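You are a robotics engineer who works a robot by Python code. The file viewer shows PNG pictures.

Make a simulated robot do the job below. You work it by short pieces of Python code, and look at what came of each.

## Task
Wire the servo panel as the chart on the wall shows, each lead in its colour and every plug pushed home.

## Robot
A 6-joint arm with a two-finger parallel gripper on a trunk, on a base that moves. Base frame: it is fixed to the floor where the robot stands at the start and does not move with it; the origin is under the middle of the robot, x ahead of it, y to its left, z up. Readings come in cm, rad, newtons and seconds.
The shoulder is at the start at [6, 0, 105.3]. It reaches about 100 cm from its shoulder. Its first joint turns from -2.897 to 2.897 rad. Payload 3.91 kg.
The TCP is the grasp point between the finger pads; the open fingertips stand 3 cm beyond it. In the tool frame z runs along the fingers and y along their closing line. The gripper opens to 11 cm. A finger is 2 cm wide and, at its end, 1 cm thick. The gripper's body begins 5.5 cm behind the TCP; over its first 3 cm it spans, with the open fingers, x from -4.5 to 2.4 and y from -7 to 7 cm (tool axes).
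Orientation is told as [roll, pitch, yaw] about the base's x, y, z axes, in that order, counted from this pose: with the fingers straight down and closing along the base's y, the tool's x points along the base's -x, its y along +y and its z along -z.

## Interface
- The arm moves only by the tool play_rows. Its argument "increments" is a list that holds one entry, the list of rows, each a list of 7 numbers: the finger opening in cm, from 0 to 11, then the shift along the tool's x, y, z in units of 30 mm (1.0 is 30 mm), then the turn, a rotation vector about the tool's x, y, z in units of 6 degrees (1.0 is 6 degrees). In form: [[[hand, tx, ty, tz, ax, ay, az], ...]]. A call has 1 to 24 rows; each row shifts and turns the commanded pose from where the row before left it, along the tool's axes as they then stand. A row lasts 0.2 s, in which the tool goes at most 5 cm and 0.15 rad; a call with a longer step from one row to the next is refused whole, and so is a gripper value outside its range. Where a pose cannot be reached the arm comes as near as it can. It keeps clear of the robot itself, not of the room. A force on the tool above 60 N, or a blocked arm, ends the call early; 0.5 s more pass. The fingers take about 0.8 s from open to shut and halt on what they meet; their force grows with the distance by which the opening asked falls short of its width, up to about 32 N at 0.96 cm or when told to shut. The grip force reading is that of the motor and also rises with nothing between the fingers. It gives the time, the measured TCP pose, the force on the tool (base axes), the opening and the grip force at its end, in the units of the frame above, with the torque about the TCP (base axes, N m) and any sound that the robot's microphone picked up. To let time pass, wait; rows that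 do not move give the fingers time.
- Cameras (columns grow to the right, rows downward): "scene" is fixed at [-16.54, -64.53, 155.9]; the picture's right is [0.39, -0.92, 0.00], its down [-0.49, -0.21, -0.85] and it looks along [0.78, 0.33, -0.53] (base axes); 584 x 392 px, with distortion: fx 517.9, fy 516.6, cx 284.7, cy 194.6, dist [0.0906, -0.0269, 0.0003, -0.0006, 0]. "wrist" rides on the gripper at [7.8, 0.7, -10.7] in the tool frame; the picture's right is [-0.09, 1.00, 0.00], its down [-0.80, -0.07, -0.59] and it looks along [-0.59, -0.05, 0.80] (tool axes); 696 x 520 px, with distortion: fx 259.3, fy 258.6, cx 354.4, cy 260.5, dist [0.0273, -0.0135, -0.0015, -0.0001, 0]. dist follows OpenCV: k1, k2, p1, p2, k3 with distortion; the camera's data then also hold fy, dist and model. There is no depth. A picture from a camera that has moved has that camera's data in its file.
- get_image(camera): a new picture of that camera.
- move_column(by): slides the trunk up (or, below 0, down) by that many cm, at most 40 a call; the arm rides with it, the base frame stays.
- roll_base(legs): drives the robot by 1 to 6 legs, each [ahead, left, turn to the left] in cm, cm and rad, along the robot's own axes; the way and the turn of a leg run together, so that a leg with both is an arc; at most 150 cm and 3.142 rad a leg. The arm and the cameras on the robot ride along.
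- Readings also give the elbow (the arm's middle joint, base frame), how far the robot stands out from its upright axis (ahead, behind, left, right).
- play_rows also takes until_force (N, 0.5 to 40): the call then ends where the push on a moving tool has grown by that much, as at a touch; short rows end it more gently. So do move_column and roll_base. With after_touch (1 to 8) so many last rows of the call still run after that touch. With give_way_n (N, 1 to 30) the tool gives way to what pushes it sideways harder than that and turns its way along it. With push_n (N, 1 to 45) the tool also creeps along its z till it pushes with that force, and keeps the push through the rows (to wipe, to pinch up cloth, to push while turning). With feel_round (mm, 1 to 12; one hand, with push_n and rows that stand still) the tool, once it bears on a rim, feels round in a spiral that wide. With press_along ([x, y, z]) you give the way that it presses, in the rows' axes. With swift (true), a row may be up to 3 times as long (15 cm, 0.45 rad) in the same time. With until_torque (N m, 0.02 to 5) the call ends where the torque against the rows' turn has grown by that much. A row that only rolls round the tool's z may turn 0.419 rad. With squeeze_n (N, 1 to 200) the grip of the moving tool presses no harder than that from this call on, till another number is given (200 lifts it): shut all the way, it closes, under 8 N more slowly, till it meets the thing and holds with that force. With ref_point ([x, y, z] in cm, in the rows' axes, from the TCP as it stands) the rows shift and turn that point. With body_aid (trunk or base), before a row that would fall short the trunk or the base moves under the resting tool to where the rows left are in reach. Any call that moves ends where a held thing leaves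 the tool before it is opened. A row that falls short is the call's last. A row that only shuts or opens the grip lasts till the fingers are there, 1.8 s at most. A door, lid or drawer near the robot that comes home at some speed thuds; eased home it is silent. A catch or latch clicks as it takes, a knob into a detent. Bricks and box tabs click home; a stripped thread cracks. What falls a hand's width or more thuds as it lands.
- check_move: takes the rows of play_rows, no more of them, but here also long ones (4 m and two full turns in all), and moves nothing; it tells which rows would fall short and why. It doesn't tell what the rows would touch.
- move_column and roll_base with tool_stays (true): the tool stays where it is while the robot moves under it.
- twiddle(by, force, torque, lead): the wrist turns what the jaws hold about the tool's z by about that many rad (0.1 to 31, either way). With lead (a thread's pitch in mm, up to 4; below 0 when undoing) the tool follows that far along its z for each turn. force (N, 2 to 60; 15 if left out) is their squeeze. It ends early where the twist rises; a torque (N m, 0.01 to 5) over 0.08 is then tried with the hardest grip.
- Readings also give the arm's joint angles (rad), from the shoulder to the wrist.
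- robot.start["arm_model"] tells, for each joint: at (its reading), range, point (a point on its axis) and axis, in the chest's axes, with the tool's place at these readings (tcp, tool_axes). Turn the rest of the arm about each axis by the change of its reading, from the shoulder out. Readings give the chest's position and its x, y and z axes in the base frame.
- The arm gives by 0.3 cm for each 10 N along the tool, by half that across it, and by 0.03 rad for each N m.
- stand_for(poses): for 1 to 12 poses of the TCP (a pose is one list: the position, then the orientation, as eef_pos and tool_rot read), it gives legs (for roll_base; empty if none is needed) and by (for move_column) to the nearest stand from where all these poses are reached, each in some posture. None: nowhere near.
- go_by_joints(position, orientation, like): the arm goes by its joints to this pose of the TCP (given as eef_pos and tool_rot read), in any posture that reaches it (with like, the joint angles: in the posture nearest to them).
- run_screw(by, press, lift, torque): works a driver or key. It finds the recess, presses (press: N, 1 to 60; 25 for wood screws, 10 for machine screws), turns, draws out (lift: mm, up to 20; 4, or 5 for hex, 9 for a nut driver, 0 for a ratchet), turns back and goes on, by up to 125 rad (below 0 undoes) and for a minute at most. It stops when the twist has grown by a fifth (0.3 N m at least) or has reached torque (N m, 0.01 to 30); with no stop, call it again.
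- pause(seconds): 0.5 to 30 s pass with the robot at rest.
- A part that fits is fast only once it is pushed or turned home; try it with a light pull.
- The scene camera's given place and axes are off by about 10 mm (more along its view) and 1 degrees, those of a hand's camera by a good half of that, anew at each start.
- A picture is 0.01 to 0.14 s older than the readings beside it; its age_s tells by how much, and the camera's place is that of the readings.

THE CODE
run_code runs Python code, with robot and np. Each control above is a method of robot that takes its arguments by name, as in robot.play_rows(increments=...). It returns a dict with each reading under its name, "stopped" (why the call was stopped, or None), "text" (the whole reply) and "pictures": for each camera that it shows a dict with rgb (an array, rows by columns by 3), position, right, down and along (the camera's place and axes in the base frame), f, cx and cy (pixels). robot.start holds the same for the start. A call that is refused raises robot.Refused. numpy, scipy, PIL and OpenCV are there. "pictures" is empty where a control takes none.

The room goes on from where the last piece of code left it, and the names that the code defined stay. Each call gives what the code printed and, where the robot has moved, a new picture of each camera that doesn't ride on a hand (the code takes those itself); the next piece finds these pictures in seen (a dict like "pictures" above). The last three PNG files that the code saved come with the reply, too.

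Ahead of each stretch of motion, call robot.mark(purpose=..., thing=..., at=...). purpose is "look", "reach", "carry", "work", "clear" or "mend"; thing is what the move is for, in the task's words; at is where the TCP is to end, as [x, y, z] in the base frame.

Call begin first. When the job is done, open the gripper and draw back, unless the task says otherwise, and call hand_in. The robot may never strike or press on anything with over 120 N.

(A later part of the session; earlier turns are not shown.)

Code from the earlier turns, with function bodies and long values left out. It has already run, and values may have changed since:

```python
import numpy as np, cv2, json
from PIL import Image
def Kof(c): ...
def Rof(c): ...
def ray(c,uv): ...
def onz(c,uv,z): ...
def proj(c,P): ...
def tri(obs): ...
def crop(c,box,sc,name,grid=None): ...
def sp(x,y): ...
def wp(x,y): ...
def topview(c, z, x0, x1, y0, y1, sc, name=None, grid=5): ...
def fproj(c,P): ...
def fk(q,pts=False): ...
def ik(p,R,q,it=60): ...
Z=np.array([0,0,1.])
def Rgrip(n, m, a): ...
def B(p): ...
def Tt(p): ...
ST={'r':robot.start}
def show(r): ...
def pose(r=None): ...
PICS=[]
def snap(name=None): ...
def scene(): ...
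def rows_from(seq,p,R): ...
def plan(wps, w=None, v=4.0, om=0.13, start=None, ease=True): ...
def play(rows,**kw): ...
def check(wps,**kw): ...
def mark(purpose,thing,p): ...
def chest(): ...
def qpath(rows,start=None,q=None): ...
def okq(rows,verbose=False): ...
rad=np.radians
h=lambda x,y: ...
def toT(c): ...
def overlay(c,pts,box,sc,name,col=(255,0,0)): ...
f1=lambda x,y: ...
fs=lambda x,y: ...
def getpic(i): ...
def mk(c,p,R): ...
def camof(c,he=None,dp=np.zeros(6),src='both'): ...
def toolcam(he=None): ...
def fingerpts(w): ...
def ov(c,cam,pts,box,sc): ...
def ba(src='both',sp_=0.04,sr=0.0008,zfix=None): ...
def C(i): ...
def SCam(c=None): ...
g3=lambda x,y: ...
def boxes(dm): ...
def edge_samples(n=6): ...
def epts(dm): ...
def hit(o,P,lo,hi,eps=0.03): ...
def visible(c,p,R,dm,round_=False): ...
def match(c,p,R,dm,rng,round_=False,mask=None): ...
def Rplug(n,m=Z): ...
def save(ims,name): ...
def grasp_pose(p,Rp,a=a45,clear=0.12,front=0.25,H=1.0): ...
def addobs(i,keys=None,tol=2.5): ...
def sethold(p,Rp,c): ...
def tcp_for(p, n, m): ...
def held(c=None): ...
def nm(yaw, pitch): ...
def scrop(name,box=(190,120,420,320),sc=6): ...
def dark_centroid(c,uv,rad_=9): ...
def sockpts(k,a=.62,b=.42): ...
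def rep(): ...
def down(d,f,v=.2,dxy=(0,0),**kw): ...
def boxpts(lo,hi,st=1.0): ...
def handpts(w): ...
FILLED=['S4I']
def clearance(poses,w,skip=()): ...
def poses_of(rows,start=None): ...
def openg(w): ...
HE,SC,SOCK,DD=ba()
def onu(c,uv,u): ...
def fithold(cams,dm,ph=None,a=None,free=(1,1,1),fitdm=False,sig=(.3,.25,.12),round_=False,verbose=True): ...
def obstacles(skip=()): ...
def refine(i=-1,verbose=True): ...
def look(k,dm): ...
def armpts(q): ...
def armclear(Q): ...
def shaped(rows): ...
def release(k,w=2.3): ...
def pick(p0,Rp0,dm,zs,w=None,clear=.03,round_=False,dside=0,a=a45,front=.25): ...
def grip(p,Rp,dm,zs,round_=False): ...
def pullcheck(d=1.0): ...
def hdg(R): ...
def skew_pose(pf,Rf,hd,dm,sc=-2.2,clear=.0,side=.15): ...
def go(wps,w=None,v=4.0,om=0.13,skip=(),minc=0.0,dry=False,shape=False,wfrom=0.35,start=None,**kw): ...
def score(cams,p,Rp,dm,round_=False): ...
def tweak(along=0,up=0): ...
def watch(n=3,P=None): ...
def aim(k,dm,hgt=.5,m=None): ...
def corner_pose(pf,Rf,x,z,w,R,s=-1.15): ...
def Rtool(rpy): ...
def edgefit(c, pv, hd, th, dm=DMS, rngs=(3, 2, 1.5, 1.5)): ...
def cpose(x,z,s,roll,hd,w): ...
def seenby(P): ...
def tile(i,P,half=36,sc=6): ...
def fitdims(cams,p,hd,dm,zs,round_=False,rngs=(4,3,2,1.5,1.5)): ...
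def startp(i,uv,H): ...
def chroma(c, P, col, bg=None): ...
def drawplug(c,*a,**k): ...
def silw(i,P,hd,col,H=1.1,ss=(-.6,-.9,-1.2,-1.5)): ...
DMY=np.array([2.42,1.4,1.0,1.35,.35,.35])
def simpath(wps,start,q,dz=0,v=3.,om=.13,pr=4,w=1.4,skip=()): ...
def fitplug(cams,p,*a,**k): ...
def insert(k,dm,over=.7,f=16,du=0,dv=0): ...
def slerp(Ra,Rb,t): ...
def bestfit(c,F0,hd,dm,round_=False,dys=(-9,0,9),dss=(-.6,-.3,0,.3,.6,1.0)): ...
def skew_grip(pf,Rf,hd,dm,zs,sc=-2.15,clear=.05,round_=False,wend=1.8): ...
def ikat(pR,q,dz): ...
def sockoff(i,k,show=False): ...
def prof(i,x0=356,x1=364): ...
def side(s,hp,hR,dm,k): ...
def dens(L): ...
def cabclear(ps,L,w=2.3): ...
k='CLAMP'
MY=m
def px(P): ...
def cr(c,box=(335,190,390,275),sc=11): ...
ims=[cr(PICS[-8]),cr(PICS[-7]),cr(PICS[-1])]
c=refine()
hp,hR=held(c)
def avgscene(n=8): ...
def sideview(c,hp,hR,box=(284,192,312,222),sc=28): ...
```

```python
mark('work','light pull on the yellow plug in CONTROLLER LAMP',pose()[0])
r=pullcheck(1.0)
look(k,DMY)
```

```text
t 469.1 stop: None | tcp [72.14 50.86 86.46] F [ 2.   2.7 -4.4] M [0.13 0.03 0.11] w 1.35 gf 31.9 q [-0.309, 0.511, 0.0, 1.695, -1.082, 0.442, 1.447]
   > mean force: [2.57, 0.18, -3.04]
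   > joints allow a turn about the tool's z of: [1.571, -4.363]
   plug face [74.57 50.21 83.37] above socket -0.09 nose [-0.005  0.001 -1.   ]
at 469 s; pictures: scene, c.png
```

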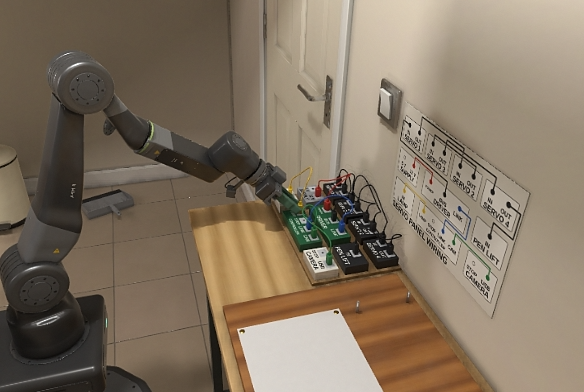

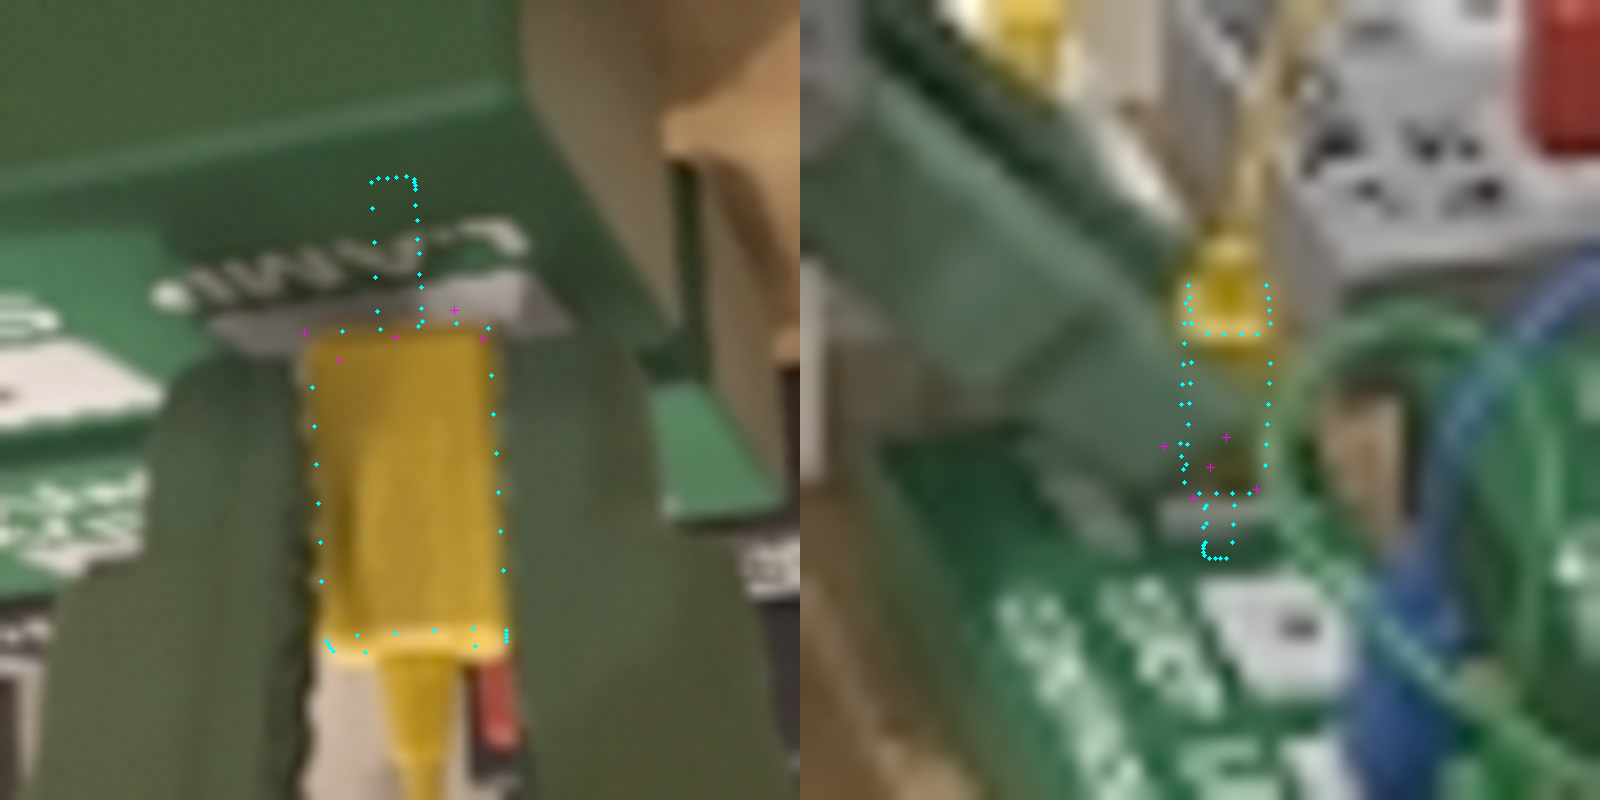

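```python
p,R=pose()
Rb=Rgrip(*nm(175,78),rad(45))
end=np.array([60.,49.5,100.])
w3=[(p-5*R[:,2],R),(end,Rb)]
FILLED.append(k) if k not in FILLED else None
rows=go(w3,dry=True,skip=[k])
release(k,w=2.1);rep()
mark('clear','wired servo panel',end)
p,R=pose();w3=[(p-5*R[:,2],R),(end,Rb)]
r=go(w3,w=5.0,wfrom=.5,v=3.5,minc=.0,skip=[k]);rep()
snap('w.png')
crop(SCam(scene()),(255,150,425,290),8,'c.png')
```

```text
rows 6 min elbow 1.57 wrist 0.47 0.93 clear [(1.47, 0, ('finger', 'ctl'))]
t 471.3 stop: None | tcp [72.22 50.79 86.47] F [-0.7  1.   0.1] M [ 0.    0.   -0.01] w 2.07 gf 0.0 q [-0.307, 0.513, 0.0, 1.693, -1.079, 0.438, 1.443]
   > mean force: [0.48, 0.02, -0.17]
   > joints allow a turn about the tool's z of: [1.571, -4.363]
   plug face [74.64 50.15 83.37] above socket -0.08 nose [-0.006  0.002 -1.   ]
rows 7 min elbow 1.57 wrist 0.46 0.93 clear [(1.27, 0, ('finger', 'ctl'))]
t 473.5 stop: None | tcp [ 60.04  49.61 100.44] F [-0.   0.3 -0.3] M [-0.01  0.01 -0.01] w 4.98 gf 0.0 q [-0.365, 0.129, 0.0, 1.569, -0.3, 0.93, 0.557]
   > joints allow a turn about the tool's z of: [2.443, -3.491]
   plug face [61.82 49.44 96.88] above socket 13.43 nose [-0.218  0.017 -0.976]
at 474 s; pictures: scene, w.png, c.png
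```

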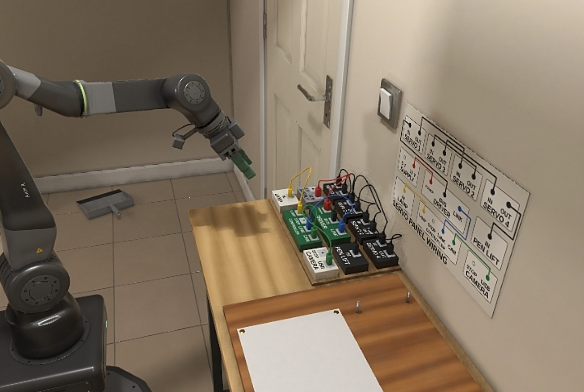

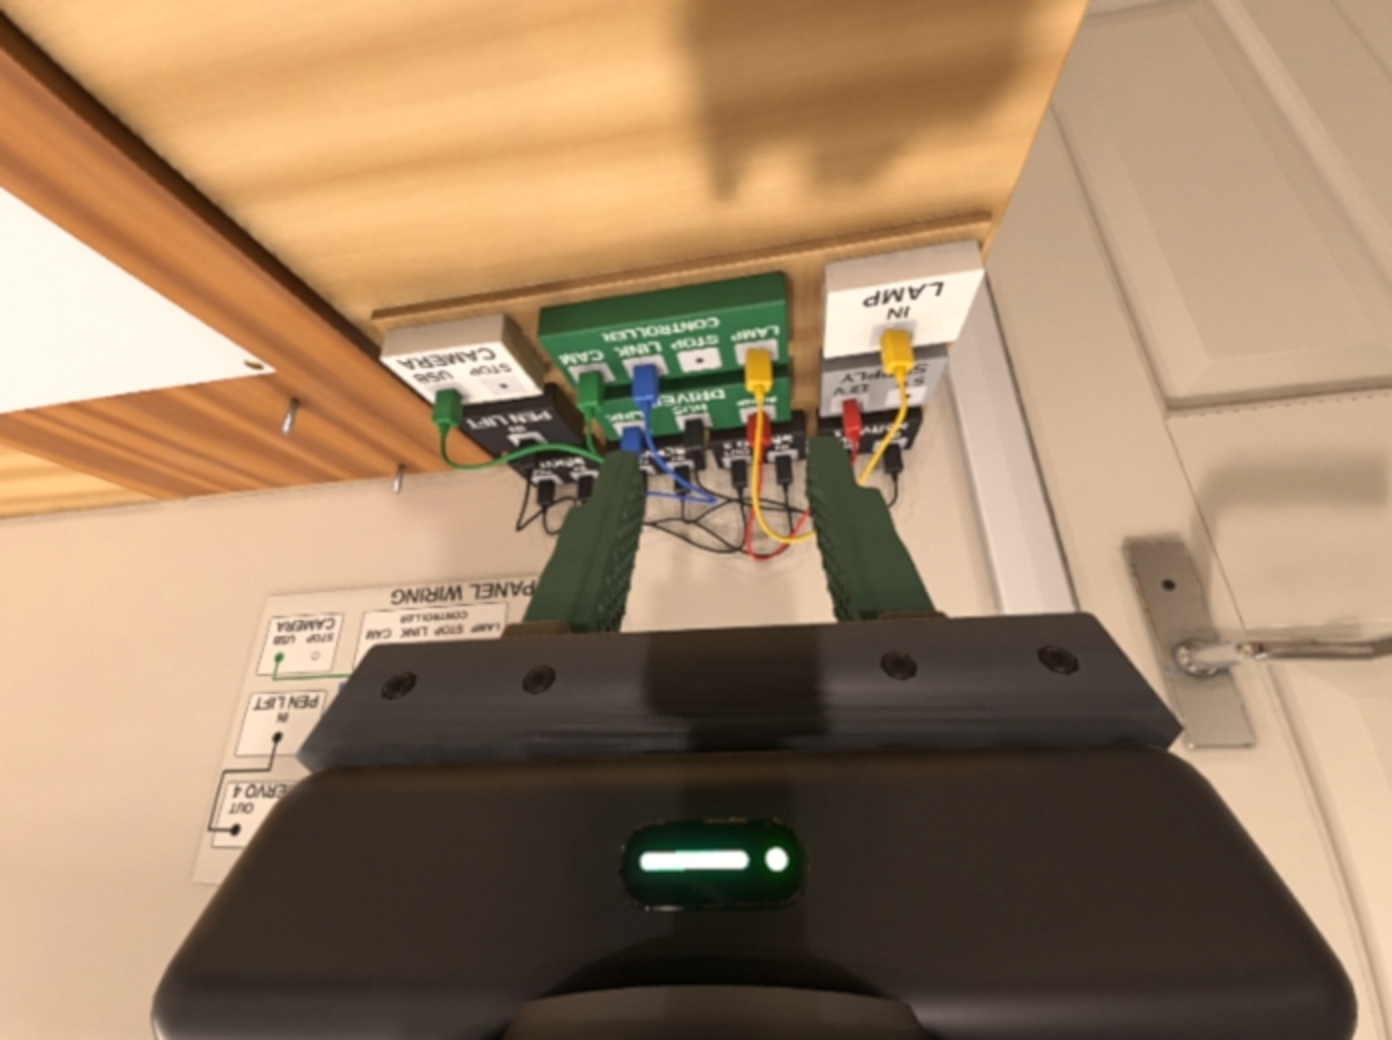

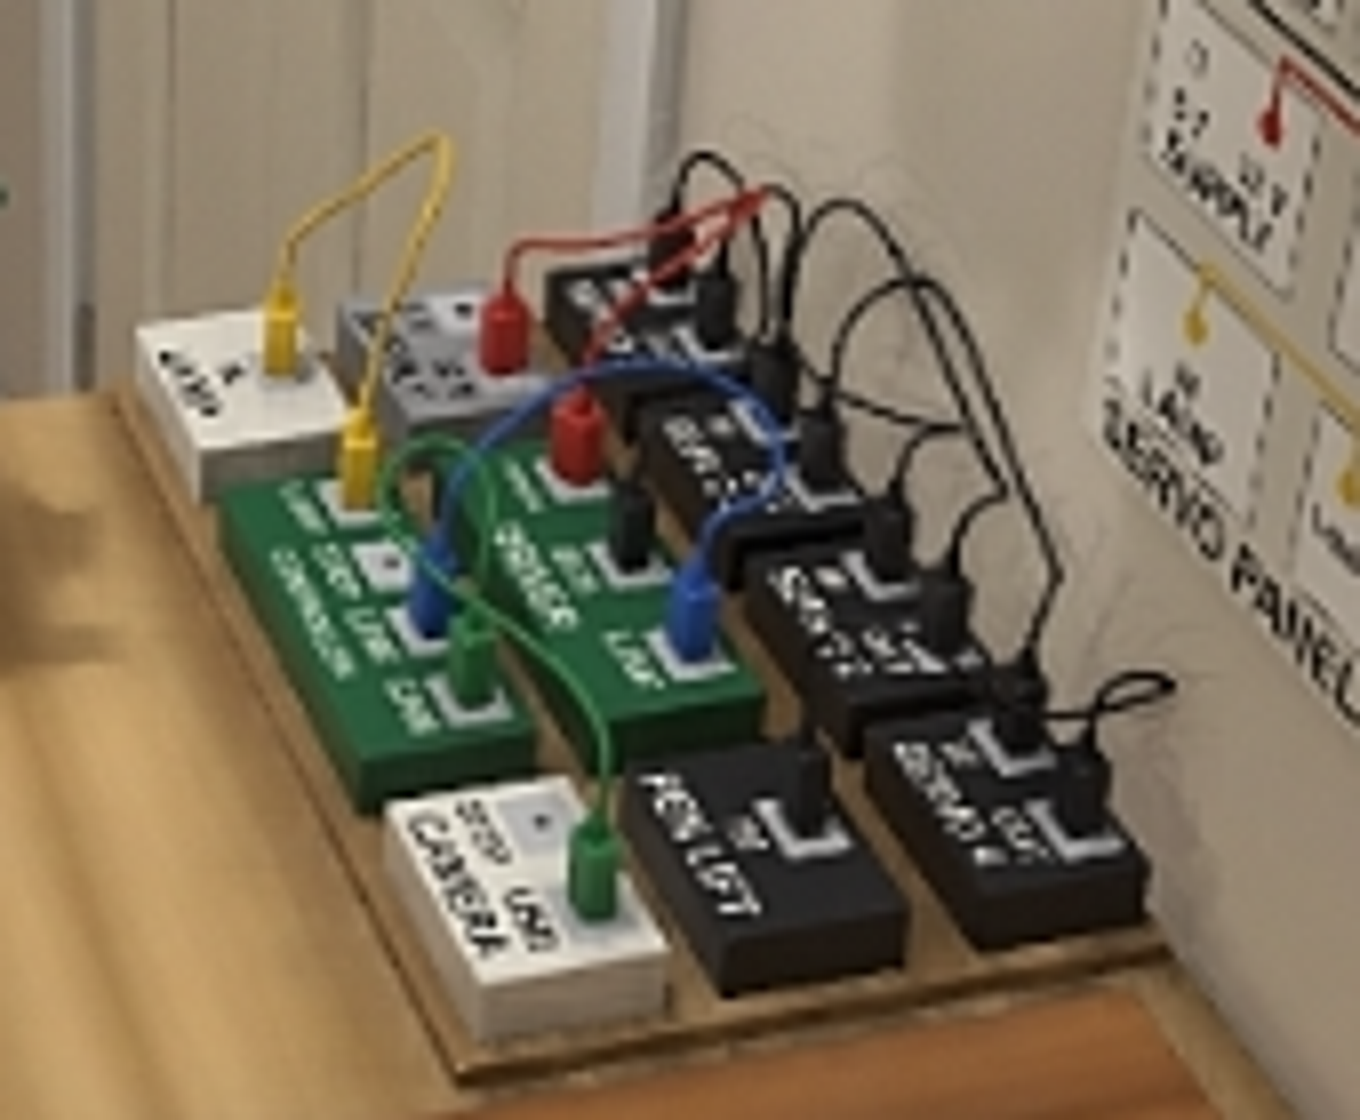

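```python
avg=avgscene(10).astype(np.uint8)
src=np.float32([[408,103],[530,192],[491,318],[392,205]]);dst=np.float32([[20,20],[1180,20],[1180,780],[20,780]])
Hm=cv2.getPerspectiveTransform(src,dst)
Image.fromarray(cv2.warpPerspective(avg,Hm,(1200,800),flags=cv2.INTER_CUBIC)).save('chart.png')
s=SCam(scene());box=(268,160,410,285);sc=10
a=np.array(Image.fromarray(avg).crop(box).resize(((box[2]-box[0])*sc,(box[3]-box[1])*sc),Image.BICUBIC));a=(255*(a/255.)**.65).astype(np.uint8)
for kk in set(FILLED):
    for h,col in ((0,(0,255,255)),(2.42,(255,0,255))):
        uv=fproj(s,SOCK[kk]+[0,0,h])[0];cv2.drawMarker(a,(int((uv[0]-box[0]+.5)*sc),int((uv[1]-box[1]+.5)*sc)),col,0,9,1)
print(sorted(set(FILLED)),len(set(FILLED)))
Image.fromarray(a).save('c.png')
Image.fromarray(robot.start['pictures']['scene']['rgb']).resize((1168,784),Image.BICUBIC).save('s0.png')
```

```text
['12V', 'BUS', 'CCAM', 'CLAMP', 'CLINK', 'DLINK', 'LAMPIN', 'PEN', 'PWR', 'S1I', 'S1O', 'S2I', 'S2O', 'S3I', 'S3O', 'S4I', 'S4O', 'USB'] 18
at 474 s; pictures: chart.png, c.png, s0.png
```

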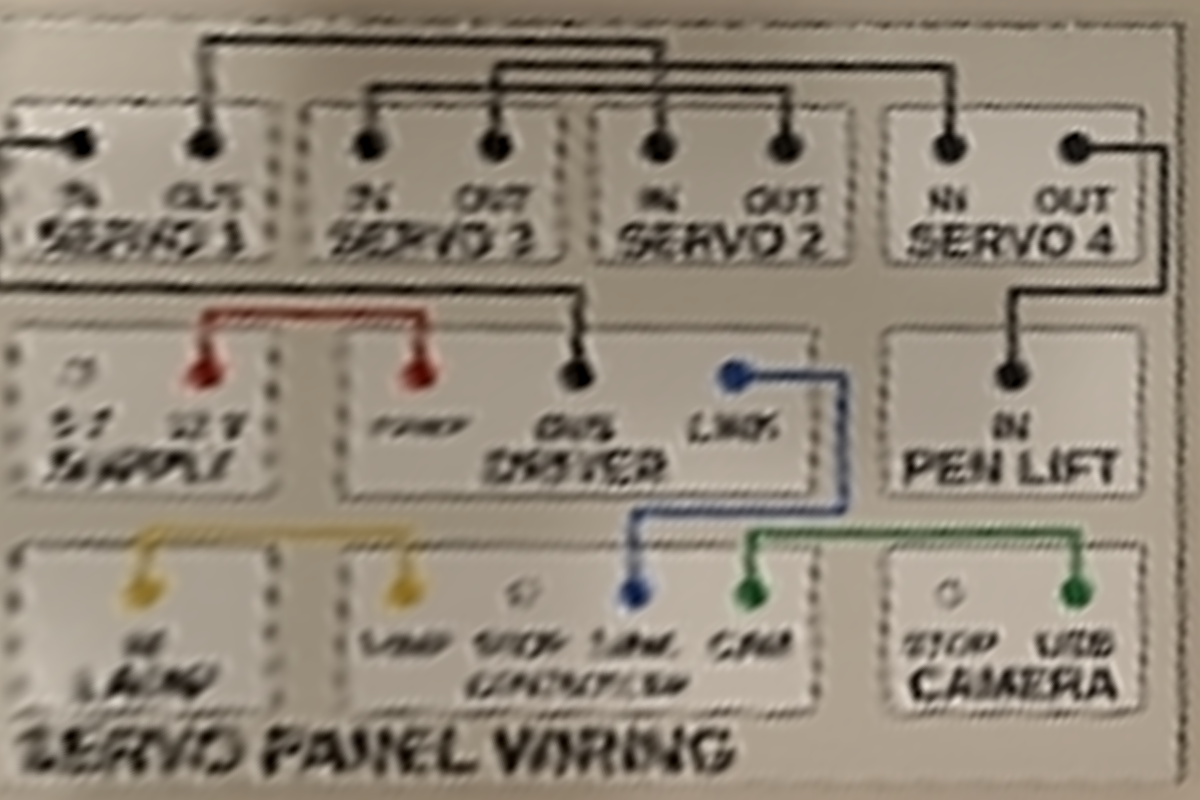

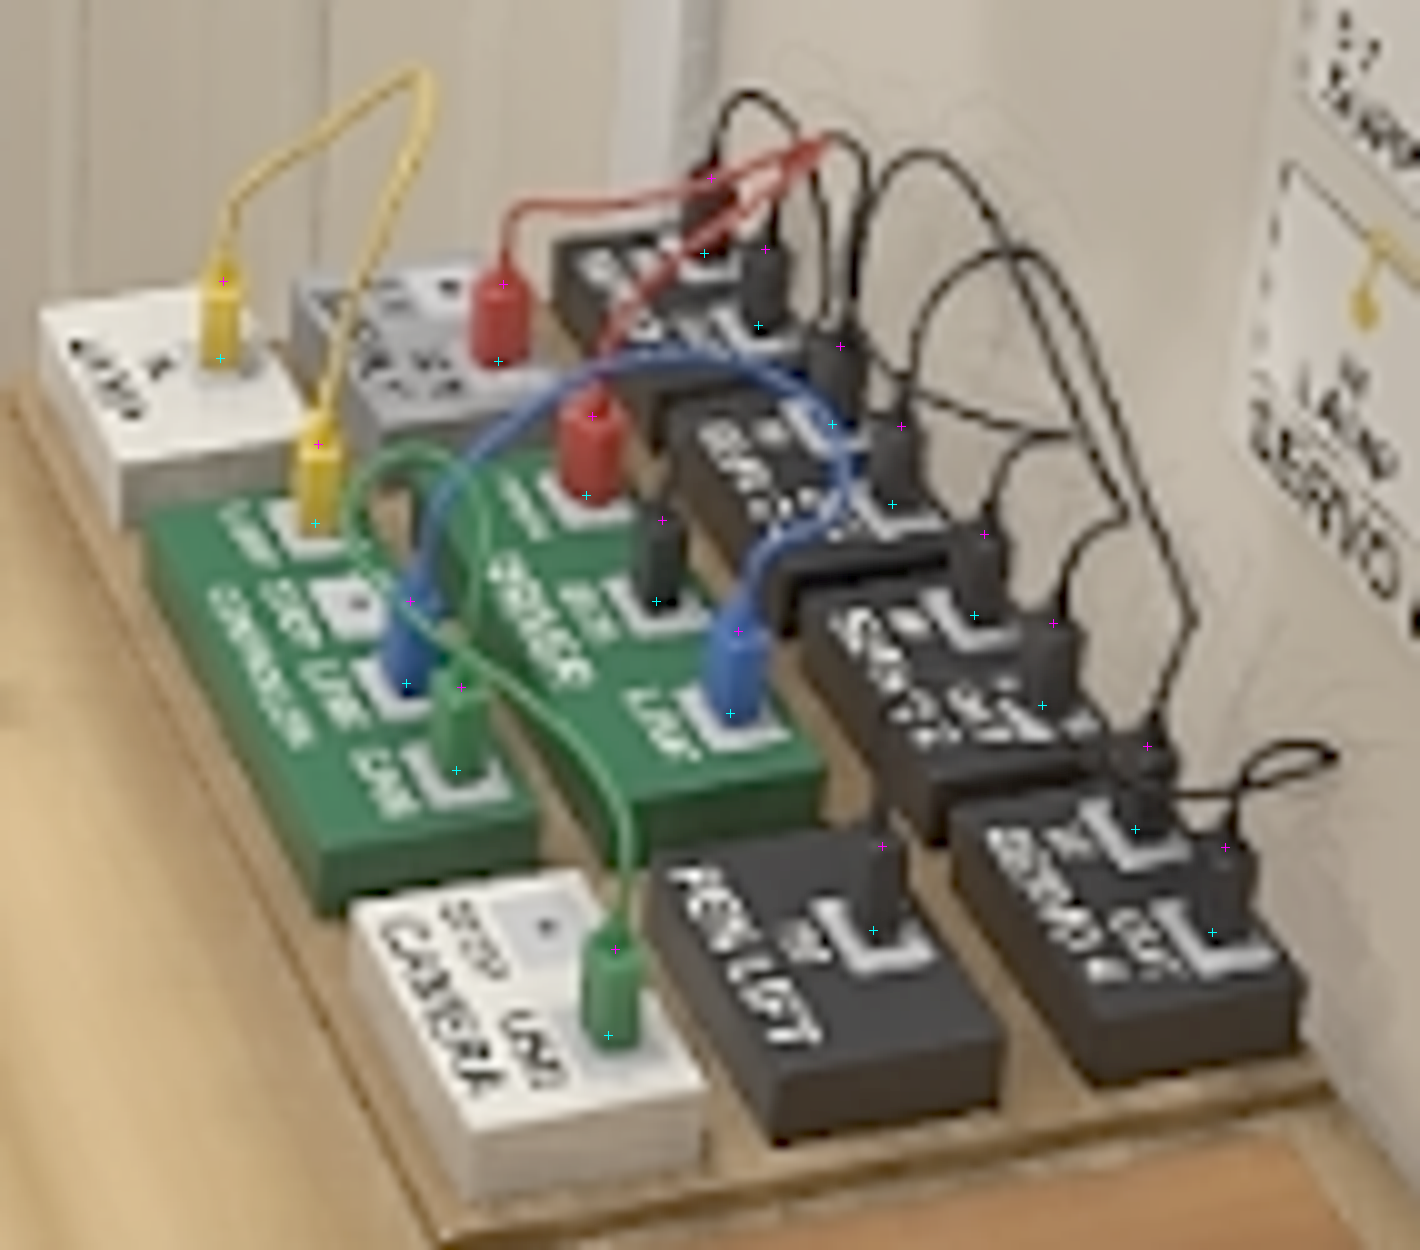

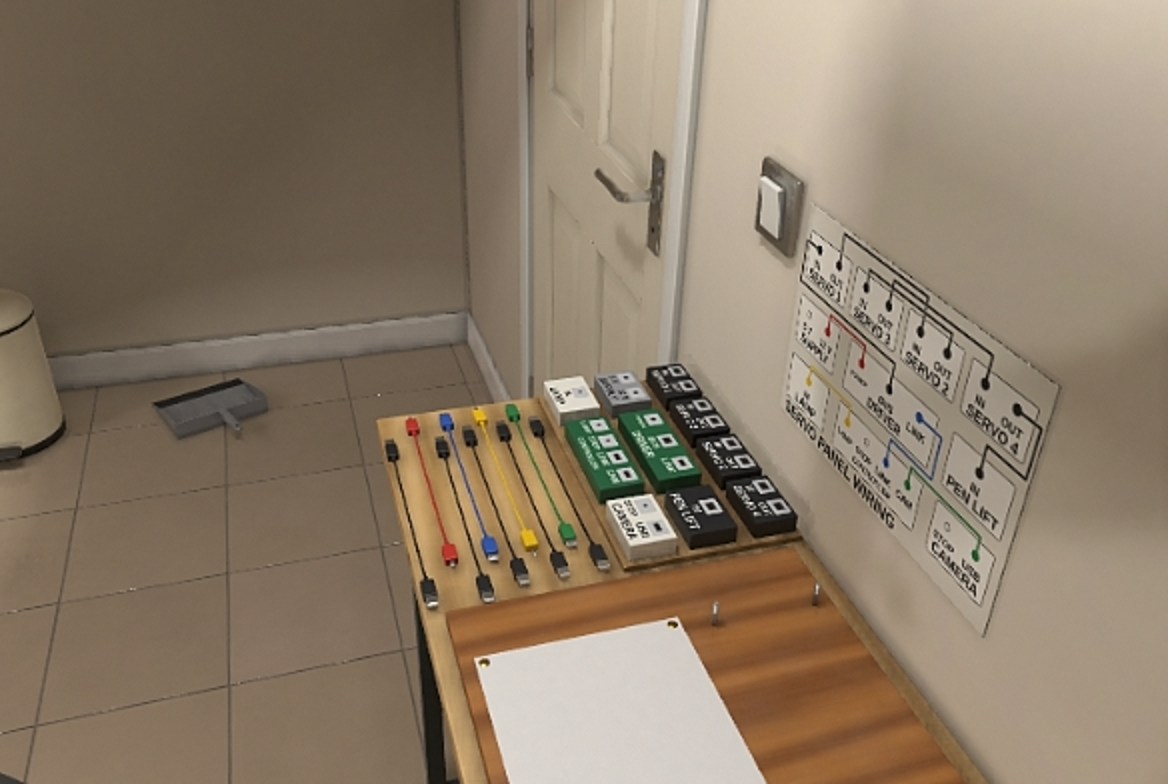

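Request:
hand_in()

```text
Handed in.
```

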